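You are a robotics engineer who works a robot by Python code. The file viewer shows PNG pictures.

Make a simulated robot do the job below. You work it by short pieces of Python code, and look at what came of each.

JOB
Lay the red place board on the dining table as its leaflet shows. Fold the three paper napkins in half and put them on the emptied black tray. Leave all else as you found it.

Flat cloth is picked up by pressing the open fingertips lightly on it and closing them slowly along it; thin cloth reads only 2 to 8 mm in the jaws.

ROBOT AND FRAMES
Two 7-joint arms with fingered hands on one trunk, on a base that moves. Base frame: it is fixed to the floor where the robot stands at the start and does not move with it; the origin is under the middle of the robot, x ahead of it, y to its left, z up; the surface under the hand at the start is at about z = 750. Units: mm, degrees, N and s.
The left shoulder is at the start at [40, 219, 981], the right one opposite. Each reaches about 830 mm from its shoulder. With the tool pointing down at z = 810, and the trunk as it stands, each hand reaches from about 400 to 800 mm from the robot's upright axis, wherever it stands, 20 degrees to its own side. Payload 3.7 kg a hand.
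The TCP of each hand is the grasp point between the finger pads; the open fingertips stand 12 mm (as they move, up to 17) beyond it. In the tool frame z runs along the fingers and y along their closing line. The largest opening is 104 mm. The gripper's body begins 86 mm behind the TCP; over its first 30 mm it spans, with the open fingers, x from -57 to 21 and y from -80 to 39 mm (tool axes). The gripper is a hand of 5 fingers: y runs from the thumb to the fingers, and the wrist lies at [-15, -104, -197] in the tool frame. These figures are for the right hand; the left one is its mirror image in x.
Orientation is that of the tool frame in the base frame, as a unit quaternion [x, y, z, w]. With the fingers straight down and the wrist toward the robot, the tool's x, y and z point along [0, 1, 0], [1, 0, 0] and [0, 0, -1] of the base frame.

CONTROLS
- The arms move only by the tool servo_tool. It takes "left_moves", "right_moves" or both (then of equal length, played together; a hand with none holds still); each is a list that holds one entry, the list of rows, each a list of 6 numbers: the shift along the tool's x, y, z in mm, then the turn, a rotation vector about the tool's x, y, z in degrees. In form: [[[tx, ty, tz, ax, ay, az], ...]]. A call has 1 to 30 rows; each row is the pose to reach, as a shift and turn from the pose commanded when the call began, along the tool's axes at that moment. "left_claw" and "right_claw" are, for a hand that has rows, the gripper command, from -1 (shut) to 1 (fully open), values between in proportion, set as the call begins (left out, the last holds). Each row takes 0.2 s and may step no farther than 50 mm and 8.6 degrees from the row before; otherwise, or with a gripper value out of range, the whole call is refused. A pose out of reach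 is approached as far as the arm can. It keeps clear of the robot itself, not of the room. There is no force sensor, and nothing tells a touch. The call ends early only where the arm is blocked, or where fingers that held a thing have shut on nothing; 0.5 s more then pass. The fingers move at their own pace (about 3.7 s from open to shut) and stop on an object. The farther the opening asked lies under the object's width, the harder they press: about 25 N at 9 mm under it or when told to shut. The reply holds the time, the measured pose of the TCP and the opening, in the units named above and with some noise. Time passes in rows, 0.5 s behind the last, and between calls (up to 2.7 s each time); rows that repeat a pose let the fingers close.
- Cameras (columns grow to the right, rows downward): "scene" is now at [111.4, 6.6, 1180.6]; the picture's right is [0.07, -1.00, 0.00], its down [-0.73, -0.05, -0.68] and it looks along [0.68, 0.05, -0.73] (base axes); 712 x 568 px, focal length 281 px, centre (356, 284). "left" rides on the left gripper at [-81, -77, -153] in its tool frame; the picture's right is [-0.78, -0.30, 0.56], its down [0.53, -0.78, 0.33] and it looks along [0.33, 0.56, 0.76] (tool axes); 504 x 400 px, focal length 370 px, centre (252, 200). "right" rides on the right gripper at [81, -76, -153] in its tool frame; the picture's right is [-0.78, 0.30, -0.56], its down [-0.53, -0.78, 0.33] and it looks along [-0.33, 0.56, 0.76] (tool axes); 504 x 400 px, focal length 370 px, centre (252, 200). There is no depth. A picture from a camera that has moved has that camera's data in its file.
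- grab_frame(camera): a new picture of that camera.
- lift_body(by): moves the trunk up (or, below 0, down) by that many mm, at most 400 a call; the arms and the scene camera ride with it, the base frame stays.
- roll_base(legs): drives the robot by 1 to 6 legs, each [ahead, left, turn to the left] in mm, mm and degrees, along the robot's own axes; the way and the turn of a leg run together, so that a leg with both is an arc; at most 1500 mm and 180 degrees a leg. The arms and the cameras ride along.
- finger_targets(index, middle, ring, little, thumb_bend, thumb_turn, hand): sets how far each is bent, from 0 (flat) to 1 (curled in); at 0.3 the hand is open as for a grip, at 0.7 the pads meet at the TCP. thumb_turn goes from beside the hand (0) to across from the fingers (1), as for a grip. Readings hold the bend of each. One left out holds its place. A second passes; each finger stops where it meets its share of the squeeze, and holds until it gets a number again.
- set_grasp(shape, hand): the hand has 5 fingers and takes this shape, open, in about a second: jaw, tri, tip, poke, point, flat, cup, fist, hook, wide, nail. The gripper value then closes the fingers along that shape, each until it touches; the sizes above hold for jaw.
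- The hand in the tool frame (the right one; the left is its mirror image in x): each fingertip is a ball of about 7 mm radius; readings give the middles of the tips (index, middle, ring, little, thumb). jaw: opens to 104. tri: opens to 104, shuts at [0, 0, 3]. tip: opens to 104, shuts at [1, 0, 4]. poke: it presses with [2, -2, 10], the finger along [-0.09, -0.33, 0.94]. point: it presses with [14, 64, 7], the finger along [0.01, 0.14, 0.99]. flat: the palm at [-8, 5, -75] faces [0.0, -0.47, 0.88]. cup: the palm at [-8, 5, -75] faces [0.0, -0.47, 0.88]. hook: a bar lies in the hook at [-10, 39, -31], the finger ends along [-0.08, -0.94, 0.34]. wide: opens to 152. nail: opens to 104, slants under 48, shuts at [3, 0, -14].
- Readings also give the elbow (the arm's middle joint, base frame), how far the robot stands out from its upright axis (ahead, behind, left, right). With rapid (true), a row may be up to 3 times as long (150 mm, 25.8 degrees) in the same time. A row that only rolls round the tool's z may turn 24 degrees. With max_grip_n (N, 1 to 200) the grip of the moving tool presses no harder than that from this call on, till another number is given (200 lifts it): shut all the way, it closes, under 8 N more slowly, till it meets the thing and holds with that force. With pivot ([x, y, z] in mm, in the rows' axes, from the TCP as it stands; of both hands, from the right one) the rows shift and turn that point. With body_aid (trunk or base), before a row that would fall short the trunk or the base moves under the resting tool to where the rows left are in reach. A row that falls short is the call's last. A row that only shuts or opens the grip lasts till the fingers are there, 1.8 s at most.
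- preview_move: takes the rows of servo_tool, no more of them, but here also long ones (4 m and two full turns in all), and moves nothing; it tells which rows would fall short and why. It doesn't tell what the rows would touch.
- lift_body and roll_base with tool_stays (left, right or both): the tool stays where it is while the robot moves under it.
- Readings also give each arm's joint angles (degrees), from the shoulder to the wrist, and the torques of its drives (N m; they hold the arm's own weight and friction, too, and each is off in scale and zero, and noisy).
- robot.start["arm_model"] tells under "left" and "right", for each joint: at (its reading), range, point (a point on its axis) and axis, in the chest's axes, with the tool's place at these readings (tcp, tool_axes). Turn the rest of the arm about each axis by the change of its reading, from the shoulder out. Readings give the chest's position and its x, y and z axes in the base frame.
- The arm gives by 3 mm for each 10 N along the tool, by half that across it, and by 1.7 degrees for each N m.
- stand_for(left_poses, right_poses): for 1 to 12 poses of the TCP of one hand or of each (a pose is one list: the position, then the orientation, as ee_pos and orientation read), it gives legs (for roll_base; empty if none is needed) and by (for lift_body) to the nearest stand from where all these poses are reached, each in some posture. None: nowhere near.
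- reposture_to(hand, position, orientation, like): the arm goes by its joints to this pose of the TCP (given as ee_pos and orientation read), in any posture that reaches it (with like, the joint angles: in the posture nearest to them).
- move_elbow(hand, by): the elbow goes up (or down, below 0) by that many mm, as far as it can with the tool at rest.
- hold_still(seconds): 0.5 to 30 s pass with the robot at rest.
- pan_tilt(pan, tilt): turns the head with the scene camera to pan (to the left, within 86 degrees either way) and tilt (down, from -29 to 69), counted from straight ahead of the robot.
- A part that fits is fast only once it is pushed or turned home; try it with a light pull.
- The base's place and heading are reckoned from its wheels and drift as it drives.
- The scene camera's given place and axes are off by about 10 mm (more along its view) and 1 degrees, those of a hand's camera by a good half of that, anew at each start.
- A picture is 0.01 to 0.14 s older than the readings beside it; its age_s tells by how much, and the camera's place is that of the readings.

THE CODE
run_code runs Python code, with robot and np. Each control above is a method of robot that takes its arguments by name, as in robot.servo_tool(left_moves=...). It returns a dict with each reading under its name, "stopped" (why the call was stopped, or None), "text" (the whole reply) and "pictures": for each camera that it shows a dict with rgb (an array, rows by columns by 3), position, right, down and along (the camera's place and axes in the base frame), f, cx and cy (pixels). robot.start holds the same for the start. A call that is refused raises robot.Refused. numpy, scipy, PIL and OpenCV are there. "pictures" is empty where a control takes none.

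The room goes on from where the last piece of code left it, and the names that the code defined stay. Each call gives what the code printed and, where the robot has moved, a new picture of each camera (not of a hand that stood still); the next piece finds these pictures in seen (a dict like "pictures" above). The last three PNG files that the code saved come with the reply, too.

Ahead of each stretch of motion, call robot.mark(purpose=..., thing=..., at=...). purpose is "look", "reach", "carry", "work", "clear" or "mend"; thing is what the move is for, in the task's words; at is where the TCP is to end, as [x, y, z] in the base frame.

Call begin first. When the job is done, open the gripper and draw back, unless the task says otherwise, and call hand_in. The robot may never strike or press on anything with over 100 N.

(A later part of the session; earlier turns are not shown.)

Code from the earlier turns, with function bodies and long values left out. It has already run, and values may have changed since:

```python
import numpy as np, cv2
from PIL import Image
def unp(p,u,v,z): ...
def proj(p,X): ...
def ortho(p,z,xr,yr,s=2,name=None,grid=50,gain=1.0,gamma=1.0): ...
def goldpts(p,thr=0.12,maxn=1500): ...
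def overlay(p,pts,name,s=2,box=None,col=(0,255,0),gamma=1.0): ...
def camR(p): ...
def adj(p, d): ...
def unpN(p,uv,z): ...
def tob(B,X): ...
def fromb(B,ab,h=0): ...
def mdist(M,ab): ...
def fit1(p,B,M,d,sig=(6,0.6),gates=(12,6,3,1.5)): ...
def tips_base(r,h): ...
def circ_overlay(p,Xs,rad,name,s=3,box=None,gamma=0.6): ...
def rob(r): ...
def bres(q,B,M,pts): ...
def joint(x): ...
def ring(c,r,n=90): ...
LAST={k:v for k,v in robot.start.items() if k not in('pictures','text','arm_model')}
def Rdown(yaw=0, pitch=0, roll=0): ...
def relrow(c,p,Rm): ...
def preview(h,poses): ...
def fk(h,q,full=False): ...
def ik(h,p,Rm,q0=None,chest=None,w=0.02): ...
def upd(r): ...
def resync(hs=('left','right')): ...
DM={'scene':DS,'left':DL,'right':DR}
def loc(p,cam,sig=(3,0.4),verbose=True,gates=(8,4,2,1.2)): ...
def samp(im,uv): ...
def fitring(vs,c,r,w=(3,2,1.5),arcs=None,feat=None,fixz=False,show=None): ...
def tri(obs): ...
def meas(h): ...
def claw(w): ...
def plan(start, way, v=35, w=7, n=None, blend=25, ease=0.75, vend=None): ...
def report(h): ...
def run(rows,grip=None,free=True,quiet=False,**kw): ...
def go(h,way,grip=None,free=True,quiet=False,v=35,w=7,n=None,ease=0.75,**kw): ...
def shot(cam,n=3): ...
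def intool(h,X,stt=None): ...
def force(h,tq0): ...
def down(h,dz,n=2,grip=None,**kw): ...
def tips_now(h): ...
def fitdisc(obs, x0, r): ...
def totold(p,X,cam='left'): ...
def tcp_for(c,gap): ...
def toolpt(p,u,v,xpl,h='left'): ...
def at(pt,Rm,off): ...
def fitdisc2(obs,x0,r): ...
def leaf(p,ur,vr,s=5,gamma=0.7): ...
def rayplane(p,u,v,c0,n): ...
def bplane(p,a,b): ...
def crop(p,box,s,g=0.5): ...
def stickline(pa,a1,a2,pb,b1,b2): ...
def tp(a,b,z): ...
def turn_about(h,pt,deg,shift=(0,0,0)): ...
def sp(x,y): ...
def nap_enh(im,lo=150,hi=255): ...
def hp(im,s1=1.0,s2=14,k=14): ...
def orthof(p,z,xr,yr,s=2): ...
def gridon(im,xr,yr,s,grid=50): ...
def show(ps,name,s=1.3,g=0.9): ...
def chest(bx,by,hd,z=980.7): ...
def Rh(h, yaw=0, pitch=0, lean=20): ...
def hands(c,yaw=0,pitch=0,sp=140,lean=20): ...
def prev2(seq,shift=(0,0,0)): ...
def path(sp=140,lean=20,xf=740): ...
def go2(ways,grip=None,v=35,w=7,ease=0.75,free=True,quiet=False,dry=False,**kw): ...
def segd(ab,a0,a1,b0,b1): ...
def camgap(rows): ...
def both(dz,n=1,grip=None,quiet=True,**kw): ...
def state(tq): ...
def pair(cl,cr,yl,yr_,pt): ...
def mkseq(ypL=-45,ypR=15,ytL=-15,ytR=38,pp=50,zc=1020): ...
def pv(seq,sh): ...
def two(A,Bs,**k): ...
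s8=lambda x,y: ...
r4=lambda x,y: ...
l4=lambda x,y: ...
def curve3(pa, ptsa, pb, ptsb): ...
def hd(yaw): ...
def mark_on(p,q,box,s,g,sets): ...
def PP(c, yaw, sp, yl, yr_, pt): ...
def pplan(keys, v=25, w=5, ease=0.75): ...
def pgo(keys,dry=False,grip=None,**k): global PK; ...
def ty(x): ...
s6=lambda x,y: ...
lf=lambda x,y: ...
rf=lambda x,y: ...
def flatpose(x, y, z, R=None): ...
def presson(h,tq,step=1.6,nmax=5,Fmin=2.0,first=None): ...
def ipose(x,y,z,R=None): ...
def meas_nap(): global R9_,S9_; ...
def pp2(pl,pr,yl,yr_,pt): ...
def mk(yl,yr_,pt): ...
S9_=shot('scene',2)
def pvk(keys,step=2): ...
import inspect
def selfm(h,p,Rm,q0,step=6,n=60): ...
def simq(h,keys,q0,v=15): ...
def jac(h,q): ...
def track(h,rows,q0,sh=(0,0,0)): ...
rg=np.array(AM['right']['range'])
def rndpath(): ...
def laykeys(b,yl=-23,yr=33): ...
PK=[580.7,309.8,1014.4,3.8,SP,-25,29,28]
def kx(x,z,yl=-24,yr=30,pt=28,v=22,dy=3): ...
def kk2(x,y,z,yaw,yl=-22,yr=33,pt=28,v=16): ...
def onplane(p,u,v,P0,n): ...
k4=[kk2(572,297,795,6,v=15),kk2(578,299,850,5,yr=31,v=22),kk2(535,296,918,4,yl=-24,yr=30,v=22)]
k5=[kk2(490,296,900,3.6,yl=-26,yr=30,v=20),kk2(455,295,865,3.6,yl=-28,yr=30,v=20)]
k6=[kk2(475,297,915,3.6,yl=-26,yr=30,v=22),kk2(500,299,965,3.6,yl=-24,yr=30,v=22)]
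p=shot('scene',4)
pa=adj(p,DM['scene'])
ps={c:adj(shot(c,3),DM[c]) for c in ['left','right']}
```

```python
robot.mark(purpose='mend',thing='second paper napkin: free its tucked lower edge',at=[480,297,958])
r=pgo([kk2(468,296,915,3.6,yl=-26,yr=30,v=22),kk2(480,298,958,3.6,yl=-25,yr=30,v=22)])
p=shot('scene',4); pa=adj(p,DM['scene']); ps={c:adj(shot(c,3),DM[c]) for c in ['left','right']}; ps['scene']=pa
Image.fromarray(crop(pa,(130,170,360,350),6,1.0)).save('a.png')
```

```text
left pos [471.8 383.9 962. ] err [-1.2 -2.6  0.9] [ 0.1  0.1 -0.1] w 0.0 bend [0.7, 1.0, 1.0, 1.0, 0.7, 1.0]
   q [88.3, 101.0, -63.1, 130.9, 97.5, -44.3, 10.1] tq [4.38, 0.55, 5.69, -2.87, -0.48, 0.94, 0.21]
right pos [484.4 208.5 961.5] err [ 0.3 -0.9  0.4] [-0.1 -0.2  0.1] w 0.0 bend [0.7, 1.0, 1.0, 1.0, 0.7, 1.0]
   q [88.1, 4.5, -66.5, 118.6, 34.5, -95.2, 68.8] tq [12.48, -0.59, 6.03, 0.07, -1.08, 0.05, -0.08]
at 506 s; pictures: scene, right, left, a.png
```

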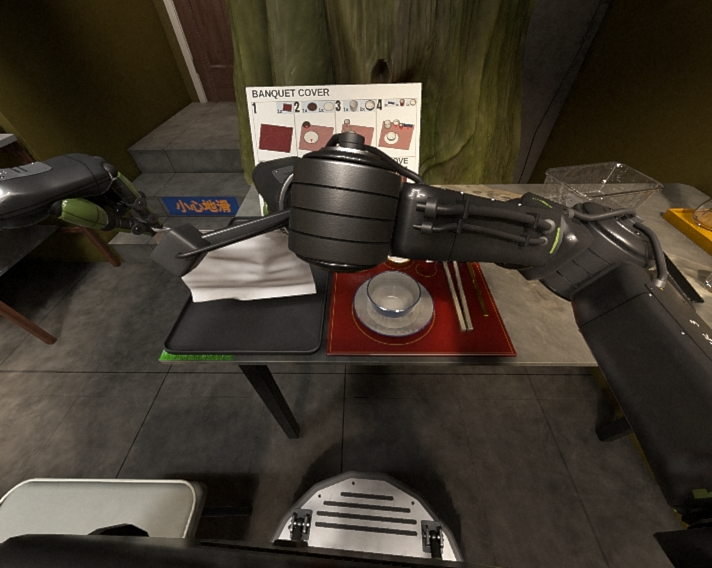

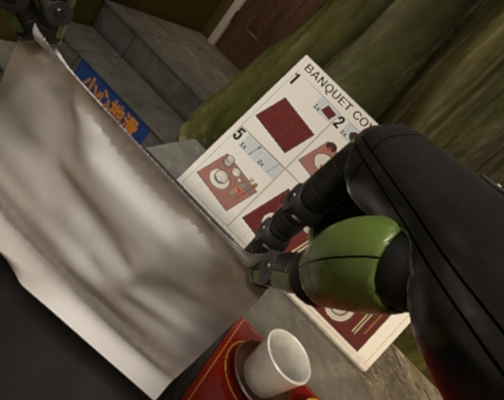

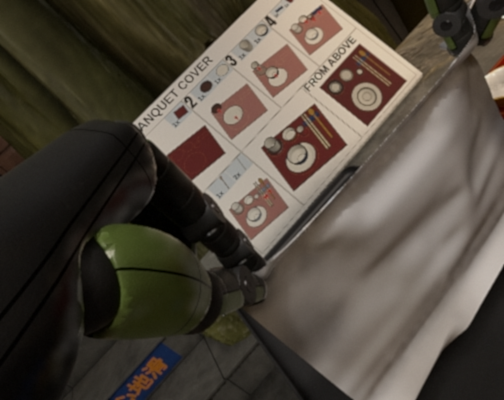

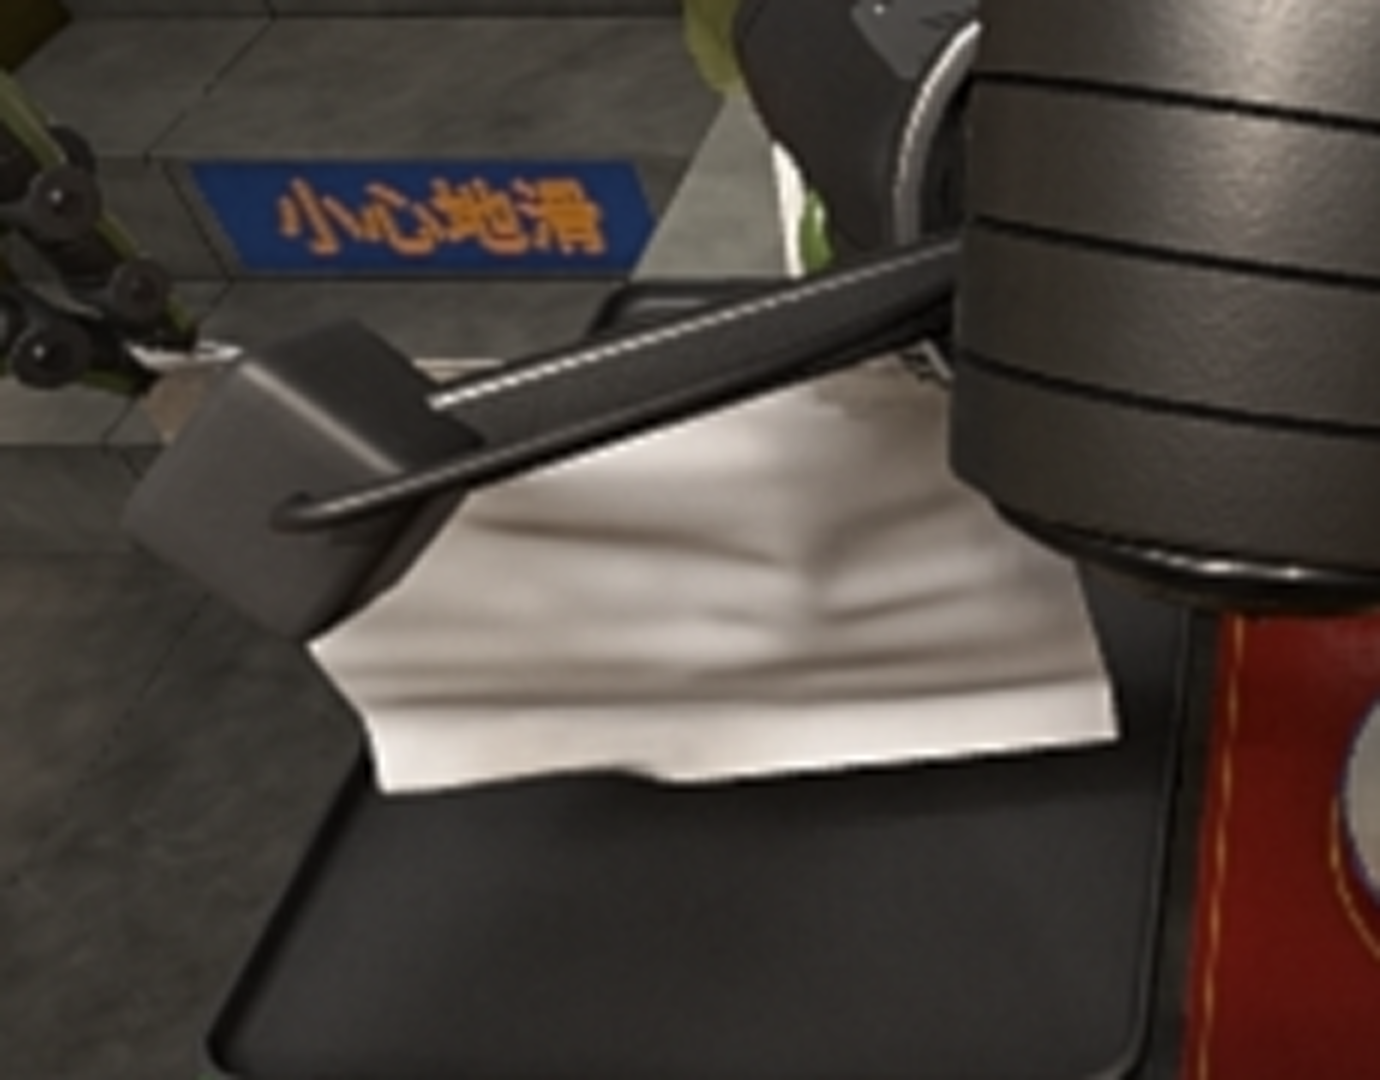

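```python
Image.fromarray(np.hstack([crop(ps['left'],(300,200,504,400),4,0.8),crop(ps['right'],(0,200,204,400),4,0.8)])).save('a.png')
print(tri([(pa,316.2,293),(ps['right'],156,400)]))
print(tri([(pa,240,300),(ps['right'],18,283),(ps['left'],480,313)]))
```

```text
(array([512.80519298, 182.70789914, 795.06177209]), [array([ 0.4, -1.2]), array([-2.9,  1.8])])
(array([466.76716105, 302.97413872, 820.12321511]), [array([ 0.2, -1.6]), array([-3.8,  3.1]), array([-0.5,  0.5])])
at 506 s; pictures: a.png
```

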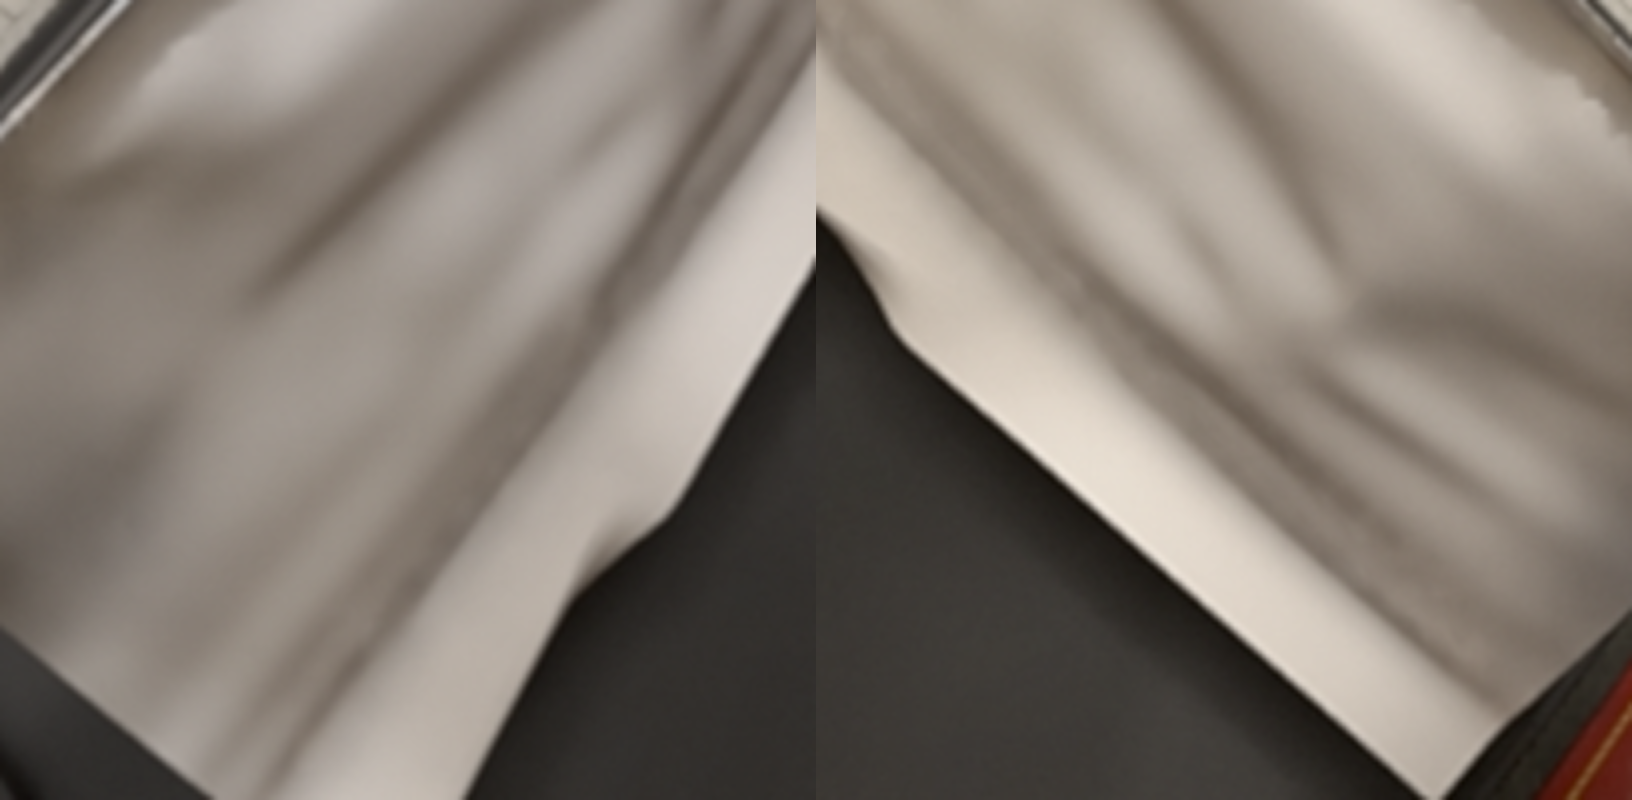

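```python
p=shot('scene',12); pa=adj(p,DM['scene'])
pr=adj(shot('right',6),DM['right'])
A=np.hstack([crop(pa,(290,262,335,307),18,0.6),crop(pa,(175,270,220,315),18,0.6)])
Bm=cv2.resize(crop(pr,(110,320,290,400),9,0.7),(1620,720))
Image.fromarray(np.vstack([A,Bm])).save('a.png')
```

```text
at 506 s; pictures: a.png
```

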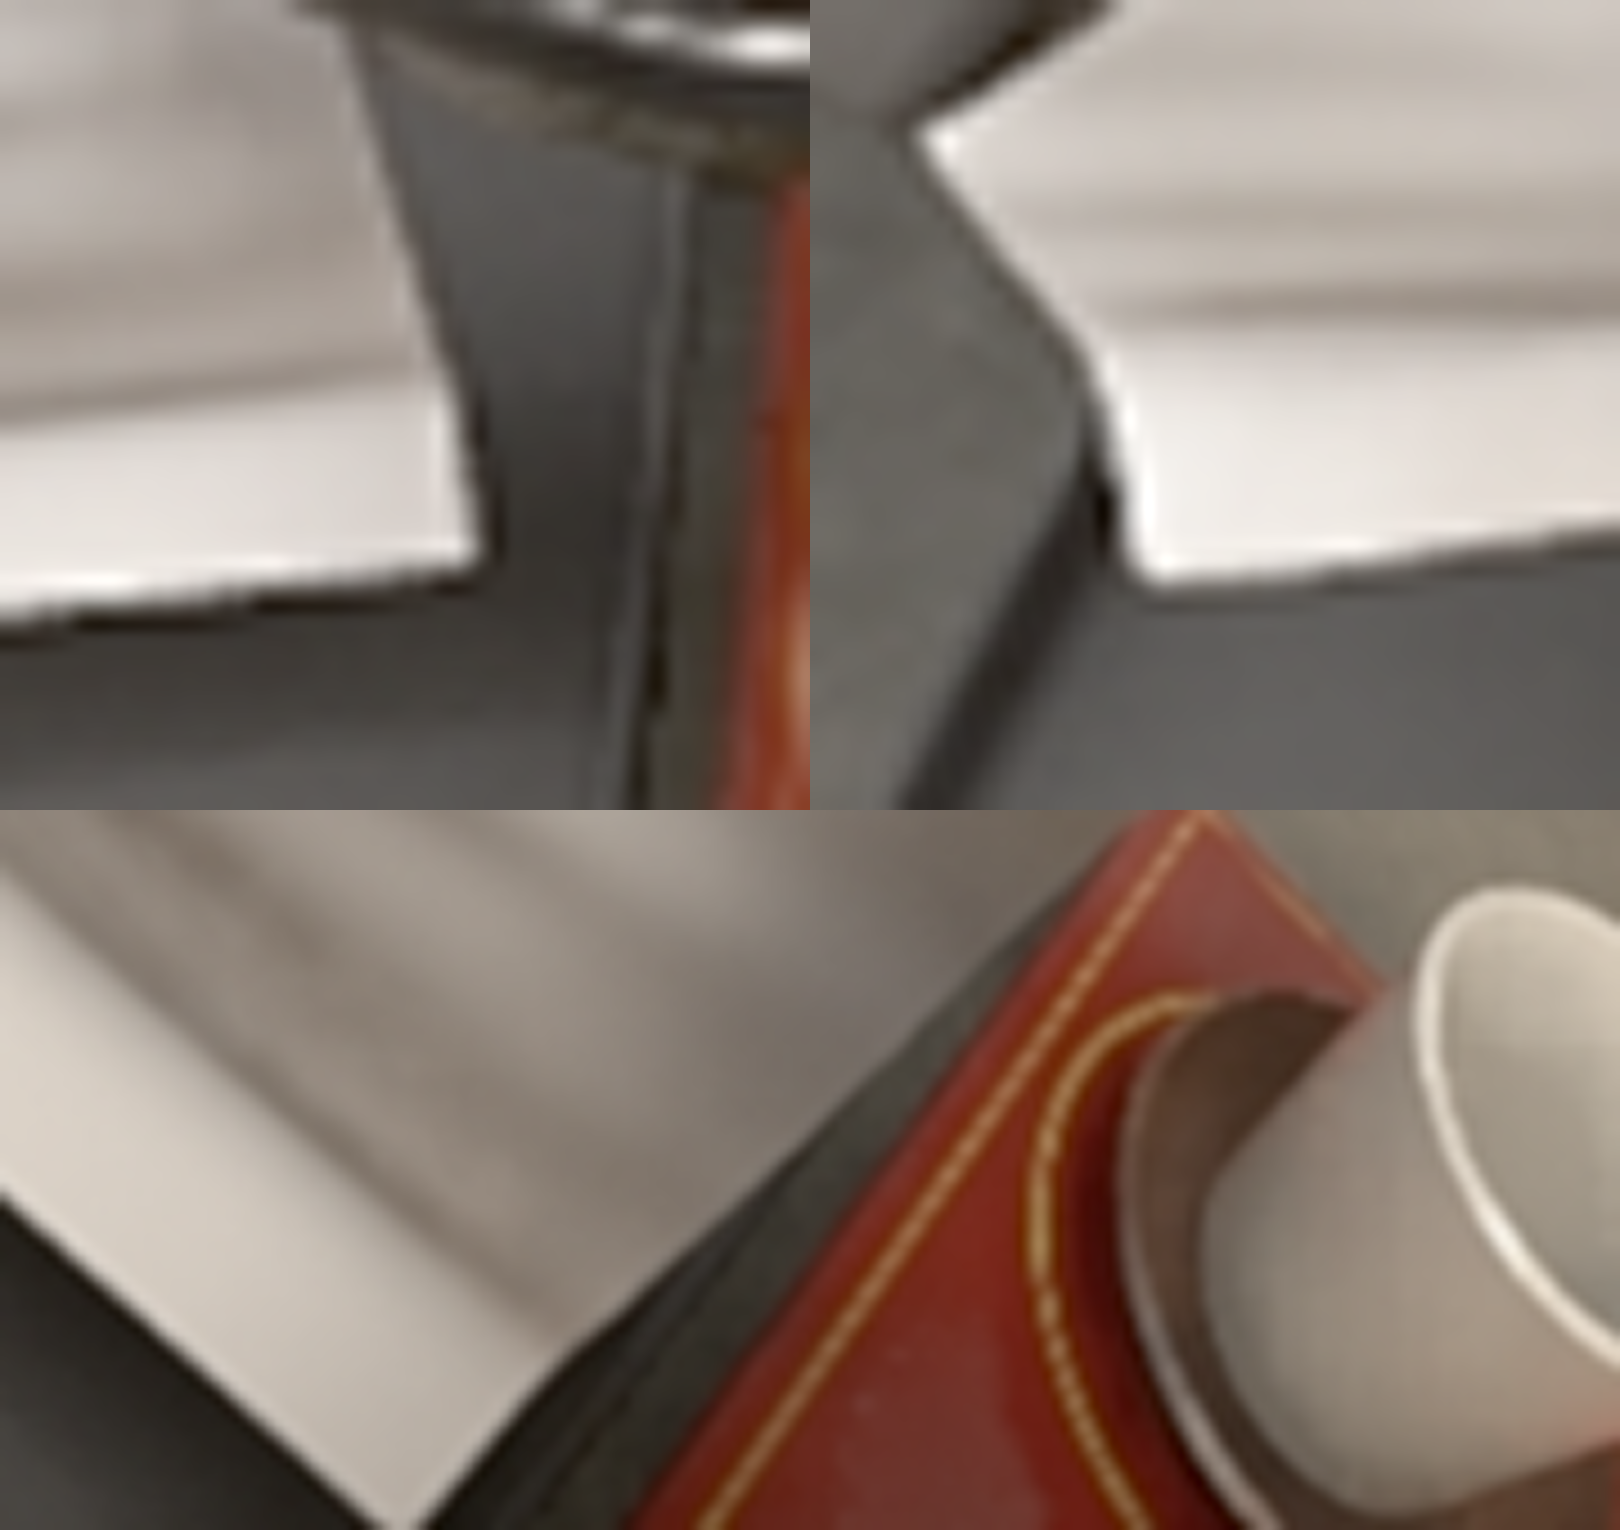

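```python
pA=dict(pa); pA['position']=pa['position']-np.array([71.1-11.5,72.6+60.6,0])
for uv in [(430.5,265),(530,260),(461,334),(549,334),(437,300),(441,320),(555,322)]: print(uv,unp(pA,*uv,751).round(0))
print('N3',[unp(pA,*uv,751).round(0) for uv in [(413.5,228.5),(502,231),(490,194),(416,189.5)]])
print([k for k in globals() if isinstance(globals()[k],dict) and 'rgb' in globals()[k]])
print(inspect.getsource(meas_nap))
print('now bottom',[(z,unp(pa,193.7,302.3,z).round(0),unp(pa,316.5,293.5,z).round(0),np.linalg.norm(unp(pa,193.7,302.3,z)-unp(pa,316.5,293.5,z)).round(0)) for z in (775,785,795,805,815)])
```

```text
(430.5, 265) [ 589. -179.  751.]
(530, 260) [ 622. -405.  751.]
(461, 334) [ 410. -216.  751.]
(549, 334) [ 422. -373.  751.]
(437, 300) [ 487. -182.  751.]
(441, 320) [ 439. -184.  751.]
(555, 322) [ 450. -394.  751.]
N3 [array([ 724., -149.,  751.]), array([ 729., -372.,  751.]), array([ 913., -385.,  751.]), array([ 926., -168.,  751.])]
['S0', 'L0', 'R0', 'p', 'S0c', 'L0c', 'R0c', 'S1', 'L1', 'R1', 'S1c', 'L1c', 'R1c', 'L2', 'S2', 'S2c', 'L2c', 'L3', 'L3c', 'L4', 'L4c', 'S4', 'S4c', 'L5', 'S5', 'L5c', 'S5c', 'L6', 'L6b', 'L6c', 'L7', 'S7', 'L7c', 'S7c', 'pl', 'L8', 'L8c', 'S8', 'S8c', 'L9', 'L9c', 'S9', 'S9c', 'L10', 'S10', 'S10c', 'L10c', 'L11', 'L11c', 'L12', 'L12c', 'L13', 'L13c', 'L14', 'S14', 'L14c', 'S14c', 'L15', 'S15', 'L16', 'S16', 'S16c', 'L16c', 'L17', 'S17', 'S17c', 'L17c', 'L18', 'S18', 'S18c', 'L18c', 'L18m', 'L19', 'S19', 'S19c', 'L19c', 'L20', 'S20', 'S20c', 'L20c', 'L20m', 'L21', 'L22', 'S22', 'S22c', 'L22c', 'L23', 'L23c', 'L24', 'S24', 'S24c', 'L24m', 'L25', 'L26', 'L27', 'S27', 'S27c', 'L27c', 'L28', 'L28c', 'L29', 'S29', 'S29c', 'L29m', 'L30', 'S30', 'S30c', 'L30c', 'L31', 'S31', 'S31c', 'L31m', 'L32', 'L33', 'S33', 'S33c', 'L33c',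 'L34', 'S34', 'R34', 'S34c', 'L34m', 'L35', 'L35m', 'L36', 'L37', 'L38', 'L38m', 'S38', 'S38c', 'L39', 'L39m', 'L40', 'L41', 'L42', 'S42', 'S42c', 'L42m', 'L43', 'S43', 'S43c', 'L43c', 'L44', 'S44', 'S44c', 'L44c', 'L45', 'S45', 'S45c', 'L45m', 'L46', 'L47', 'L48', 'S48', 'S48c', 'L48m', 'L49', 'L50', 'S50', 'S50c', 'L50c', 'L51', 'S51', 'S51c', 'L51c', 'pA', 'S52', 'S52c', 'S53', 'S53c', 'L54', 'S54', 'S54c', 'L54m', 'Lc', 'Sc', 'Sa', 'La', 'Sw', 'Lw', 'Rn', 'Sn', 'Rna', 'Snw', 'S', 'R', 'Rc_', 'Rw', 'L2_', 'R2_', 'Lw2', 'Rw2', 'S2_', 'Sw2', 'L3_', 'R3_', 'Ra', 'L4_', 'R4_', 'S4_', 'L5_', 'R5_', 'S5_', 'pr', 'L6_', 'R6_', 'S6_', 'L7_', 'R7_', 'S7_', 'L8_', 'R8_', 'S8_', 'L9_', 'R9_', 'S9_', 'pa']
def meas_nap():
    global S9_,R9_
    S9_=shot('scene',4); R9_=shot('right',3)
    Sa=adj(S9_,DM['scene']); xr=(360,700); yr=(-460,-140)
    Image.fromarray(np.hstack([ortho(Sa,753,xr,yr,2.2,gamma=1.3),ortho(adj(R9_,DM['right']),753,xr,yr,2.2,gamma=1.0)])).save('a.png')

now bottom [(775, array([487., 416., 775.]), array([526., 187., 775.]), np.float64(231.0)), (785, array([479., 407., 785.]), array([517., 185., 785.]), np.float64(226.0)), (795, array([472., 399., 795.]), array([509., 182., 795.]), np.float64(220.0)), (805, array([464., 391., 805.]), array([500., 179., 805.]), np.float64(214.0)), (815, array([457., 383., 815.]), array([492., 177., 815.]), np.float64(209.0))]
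at 506 s; pictures: none, as the robot has not moved
```

```python
ims=[]
for k in ['S0','S54','Sn','S2_','S5_','S7_','S8_','S9_']:
    P=globals()[k]; Pa=adj(P,DM['scene']); im=ortho(Pa,751,(370,960),(-620,-120),0.9,gamma=1.5,grid=100); cv2.putText(im,k+' %s'%(P.get('st',{}).get('time_s','')),(10,520),0,0.6,(255,255,0),2); ims.append(im)
Image.fromarray(np.vstack([np.hstack(ims[:4]),np.hstack(ims[4:])])).save('a.png')
```

```text
at 506 s; pictures: a.png
```

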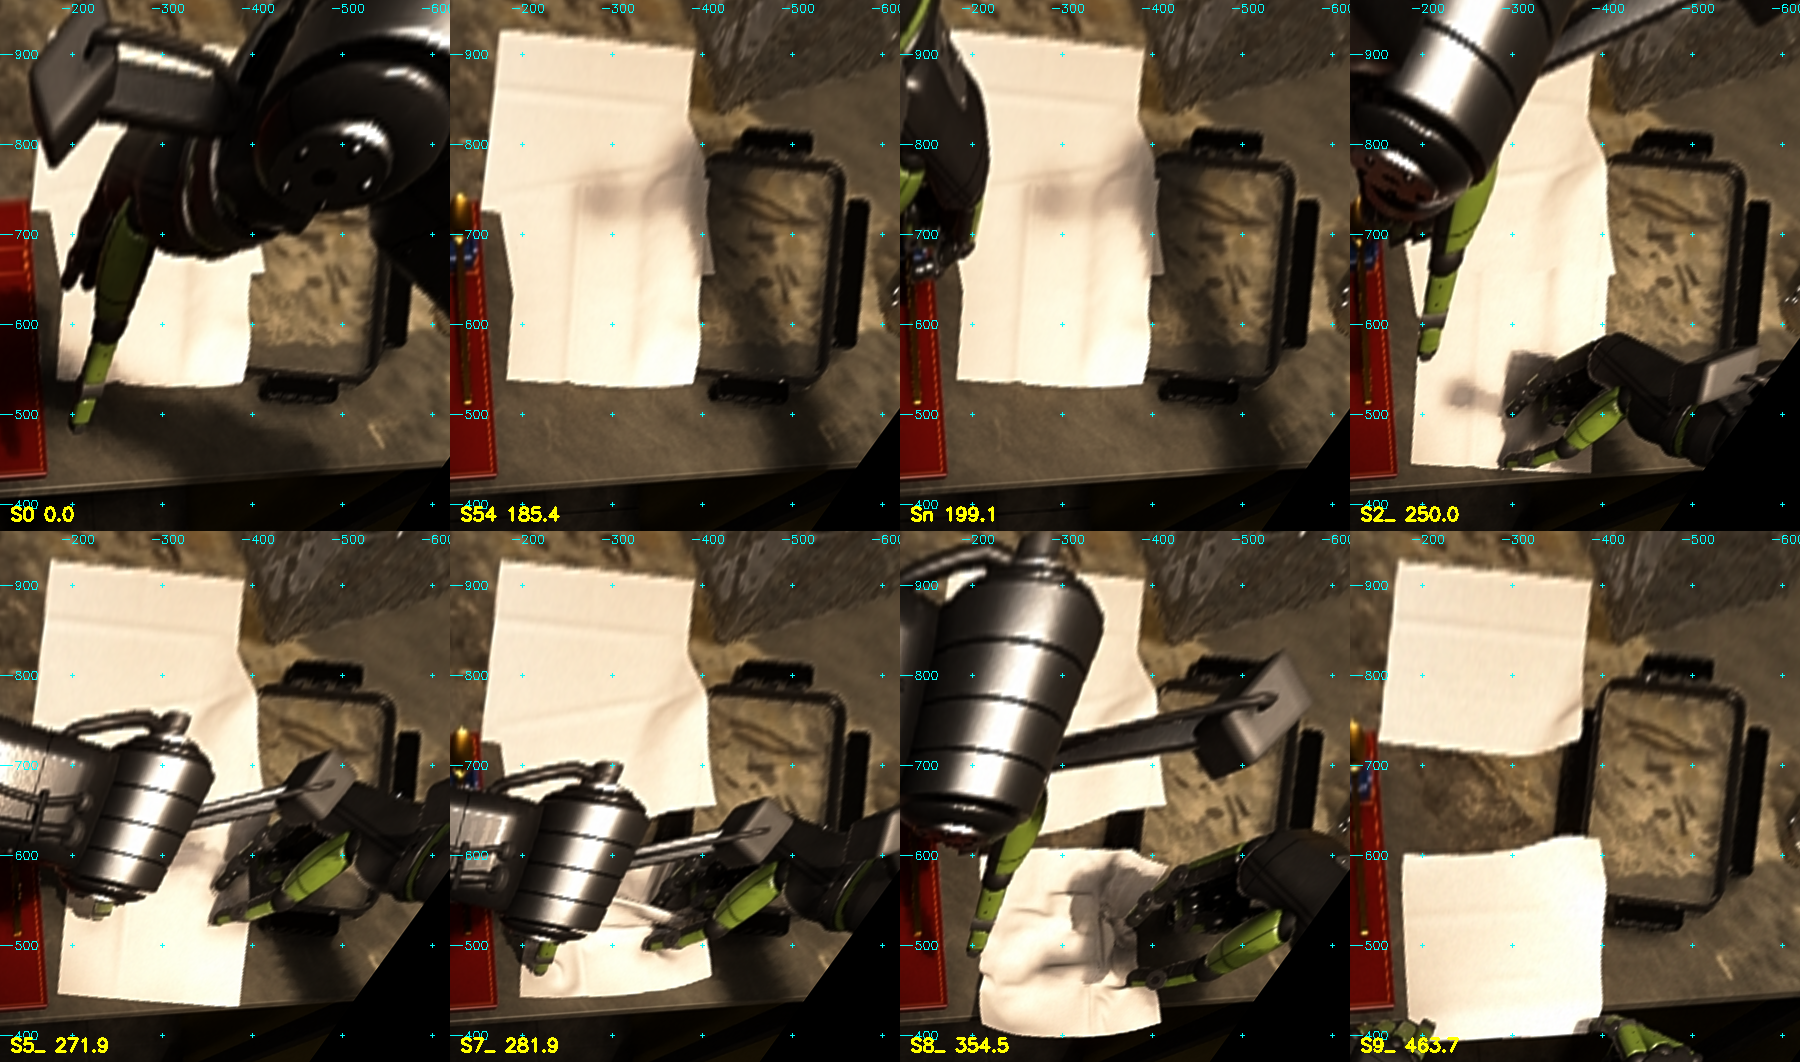

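```python
Sa=adj(S9_,DM['scene']); print(Sa['position'],Sa['along'],pA['position'],pA['along'], S9_['st']['robot x, y, heading'])
for uv in [(430.5,265),(530,260),(461,334),(549,334)]: print(uv,unp(Sa,*uv,751).round(0))
im=crop(Sa,(400,180,600,360),7,1.3)
for u,v in [(430.5,265),(530,260),(461,334),(549,334),(413.5,228.5),(416,189.5),(502,231)]: cv2.drawMarker(im,(int((u-400)*7),int((v-180)*7)),(255,0,0),cv2.MARKER_CROSS,15,1)
Image.fromarray(im).save('a.png')
```

```text
[ 116.41330419  -59.42275831 1184.68065422] [ 0.67859143  0.06628967 -0.73151853] [ 117.8159426   -55.40754237 1183.99609424] [ 0.67831459  0.06364906 -0.73200964] [11.5, -60.6, 0.2]
(430.5, 265) [ 588. -182.  751.]
(530, 260) [ 620. -408.  751.]
(461, 334) [ 409. -219.  751.]
(549, 334) [ 421. -375.  751.]
at 506 s; pictures: a.png
```

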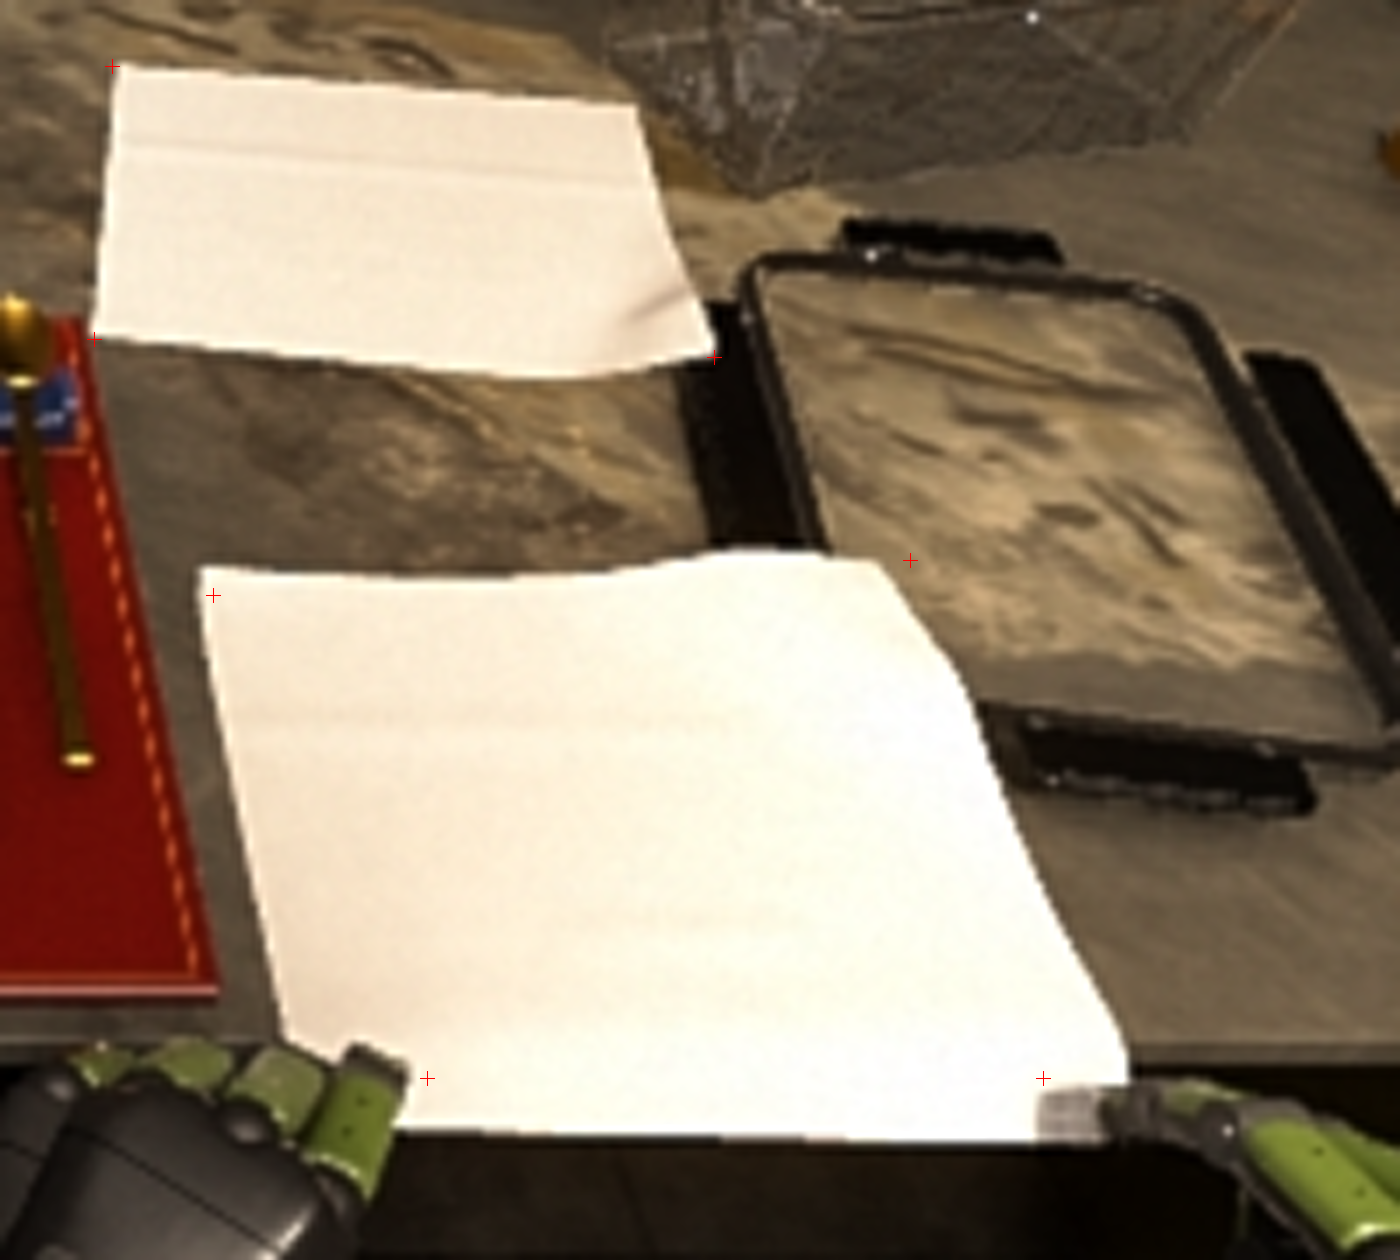

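```python
k1=[kx(525,930,v=22,dy=10),kx(590,890,dy=10),kx(648,846,dy=10)]
pgo(k1,dry=True)
robot.mark(purpose='work',thing='fold second paper napkin on the black tray',at=[648,317,846])
r=pgo(k1)
p=shot('scene',4); pa=adj(p,DM['scene']); LeanS=pa
Image.fromarray(np.hstack([crop(pa,(180,200,360,330),5,1.2),cv2.resize(ortho(pa,756,(480,800),(130,470),2,gamma=1.0),(690,650))])).save('a.png')
```

```text
11 ['every row is in reach'] 161.47816578880816
left pos [640.9 402.7 849.5] err [-0.1 -2.6  0.4] [-0.2 -0.1  0.1] w 0.0 bend [0.7, 1.0, 1.0, 1.0, 0.7, 1.0]
   q [75.2, 76.4, -73.4, 102.2, 84.9, -27.7, 2.4] tq [11.55, 4.06, 7.19, -1.09, -0.15, 1.09, 0.05]
right pos [653.  226.7 849. ] err [ 0.9 -1.4 -0.1] [-0.2 -0.2  0.2] w 0.0 bend [0.7, 1.0, 1.0, 1.0, 0.7, 1.0]
   q [77.2, 5.8, -75.2, 87.7, 24.6, -60.7, 57.4] tq [15.43, -1.32, 6.43, 1.58, -0.95, 0.22, -0.05]
at 509 s; pictures: scene, right, left, a.png
```

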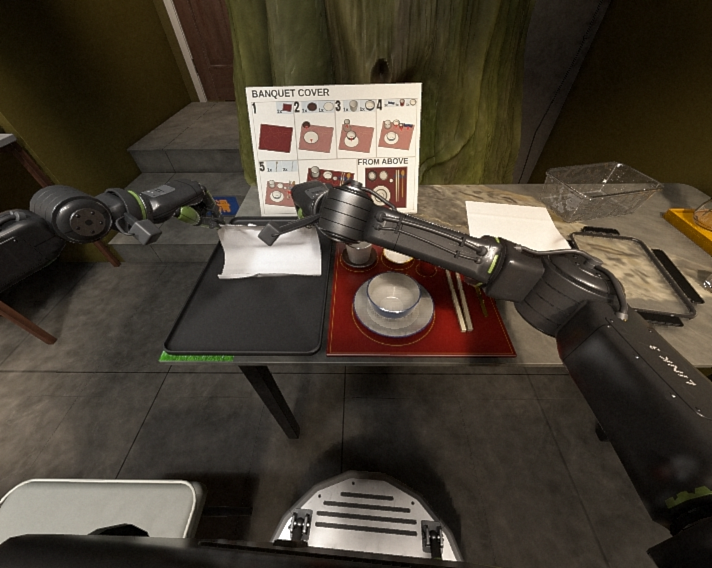

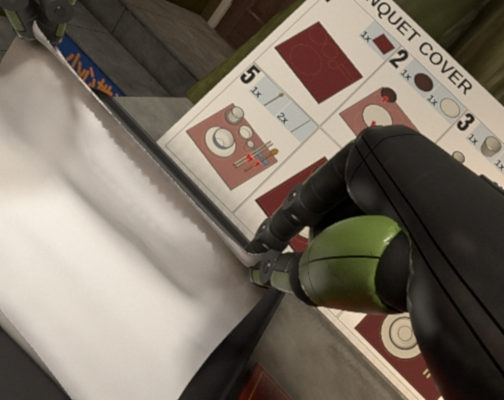

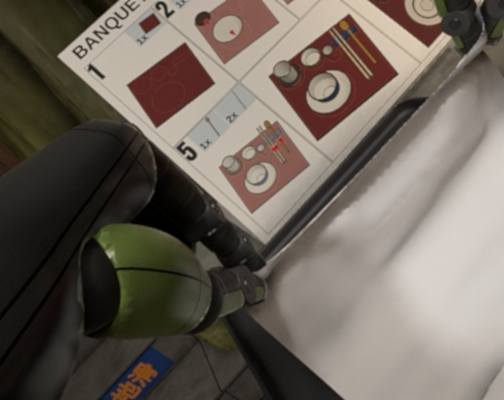

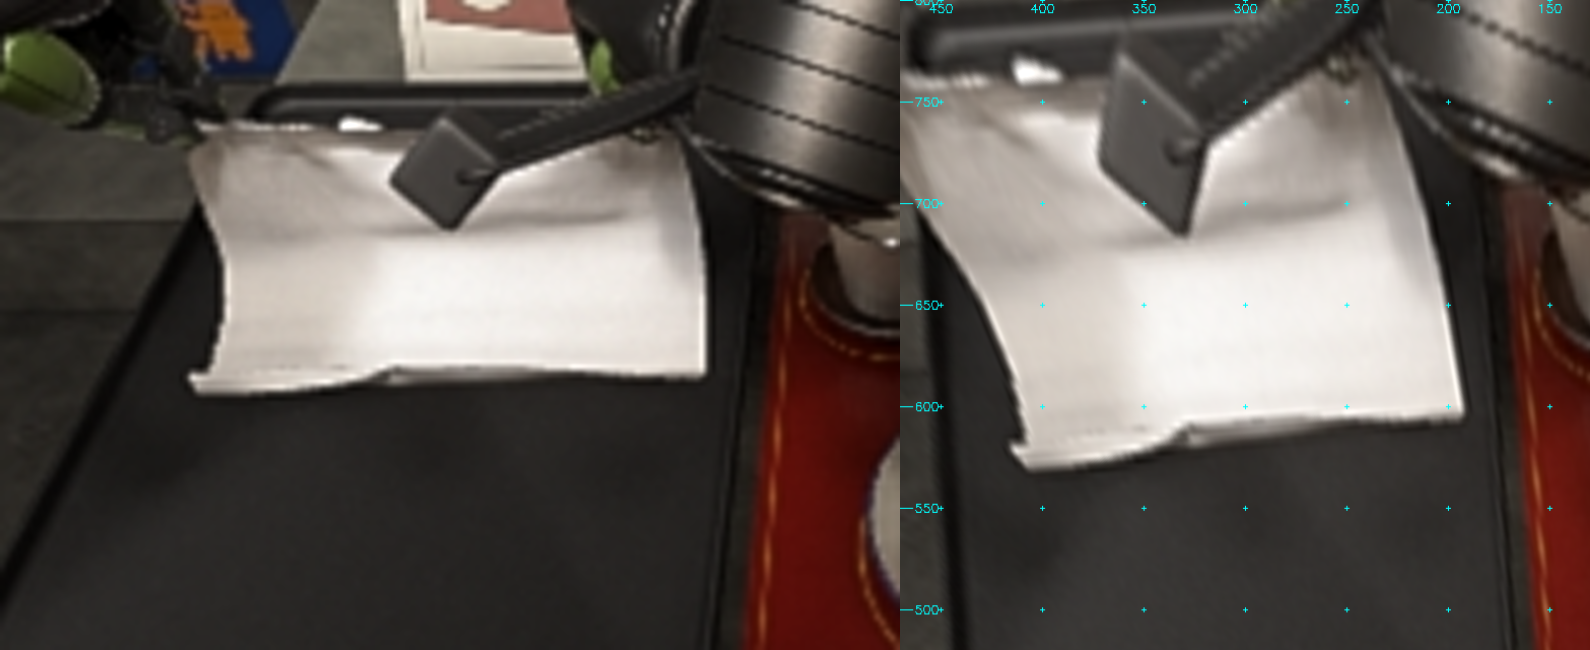

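```python
p=shot('scene',10); pa=adj(p,DM['scene']); ps={c:adj(shot(c,4),DM[c]) for c in ['left','right']}
c0=unp(pa,219.5,278,757); print(c0)
n=np.array([-np.sin(np.radians(4)),np.cos(np.radians(4)),0])
E=np.array([onplane(pa,180+u/5,200+v/5,c0,n) for u,v in [(197,390),(215,365),(225,300),(222,245),(205,195),(190,160),(200,128)]]); print(E.round(0),np.linalg.norm(np.diff(E,axis=0),axis=1).sum())
A=crop(pa,(208,255,328,290),14,1.6)
Bm=np.hstack([crop(ps['right'],(0,280,210,400),4,1.0),crop(ps['left'],(294,280,504,400),4,1.0)])
Image.fromarray(np.vstack([A,Bm])).save('a.png')
```

```text
[570.45509825 407.38091126 757.        ]
[[570. 407. 757.]
 [589. 409. 754.]
 [616. 411. 767.]
 [632. 412. 785.]
 [636. 412. 810.]
 [637. 412. 828.]
 [654. 413. 832.]] 134.4895397436403
at 509 s; pictures: a.png
```

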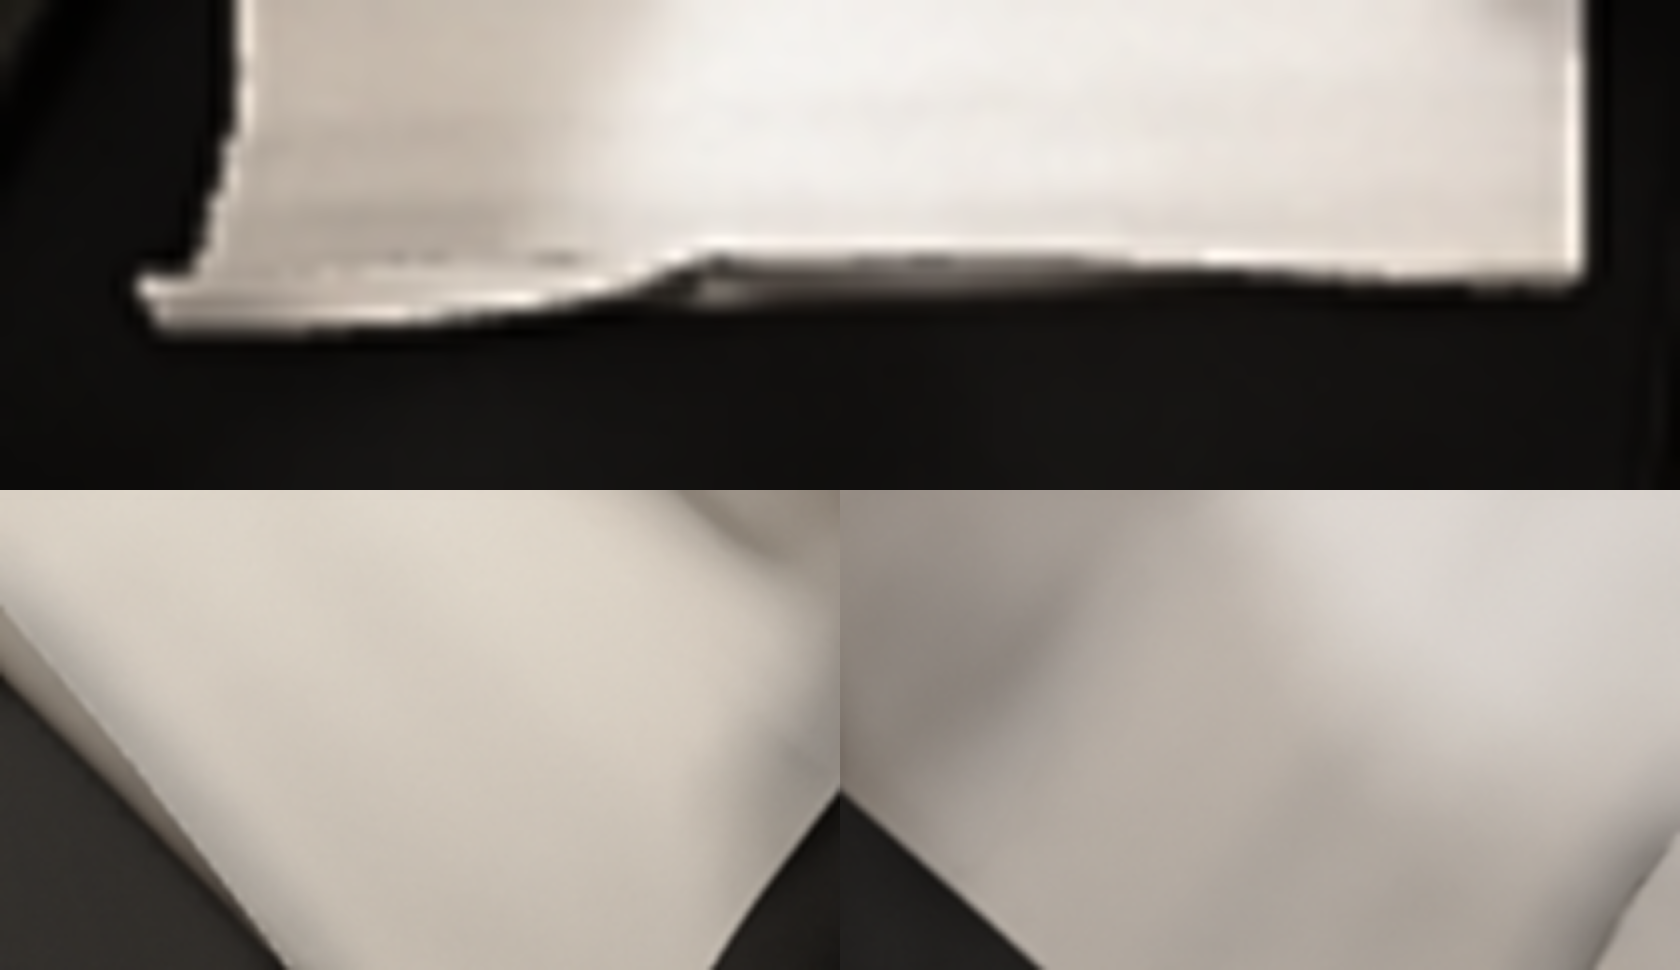

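```python
k2=[kk2(637,312,826,4.6),kk2(615,306,808,5.6),kk2(591,301,790,6.6)]
robot.mark(purpose='work',thing='fold second paper napkin on the black tray',at=[591,301,790])
r=pgo(k2)
p=shot('scene',8); pa=adj(p,DM['scene']); ps={c:adj(shot(c,3),DM[c]) for c in ['left','right']}; ps['scene']=pa; F790=dict(ps)
Image.fromarray(np.hstack([crop(pa,(200,220,340,310),7,1.3),cv2.resize(ortho(pa,756,(480,800),(130,470),2,gamma=1.0),(670,630))])).save('a.png')
Image.fromarray(np.hstack([crop(ps[c],(0,0,504,400),1.8,0.8) for c in ['left','right']])).save('b.png')
```

```text
left pos [579.9 386.8 793.3] err [ 0.5 -2.2  0.2] [ 0.  -0.1 -0.2] w 0.0 bend [0.7, 1.0, 1.0, 1.0, 0.7, 1.0]
   q [64.7, 84.7, -75.3, 116.8, 54.6, -19.3, 31.3] tq [9.48, 5.09, 6.5, -1.06, -0.3, 0.63, 0.05]
right pos [601.4 211.2 792.6] err [ 1.7 -1.5 -0.5] [-0.3 -0.2 -0.4] w 0.0 bend [0.7, 1.0, 1.0, 1.0, 0.7, 1.0]
   q [68.7, 11.2, -77.9, 100.3, 16.1, -62.7, 61.4] tq [14.19, -1.93, 6.25, 1.3, -0.87, 0.16, -0.18]
at 511 s; pictures: scene, right, left, a.png, b.png
```

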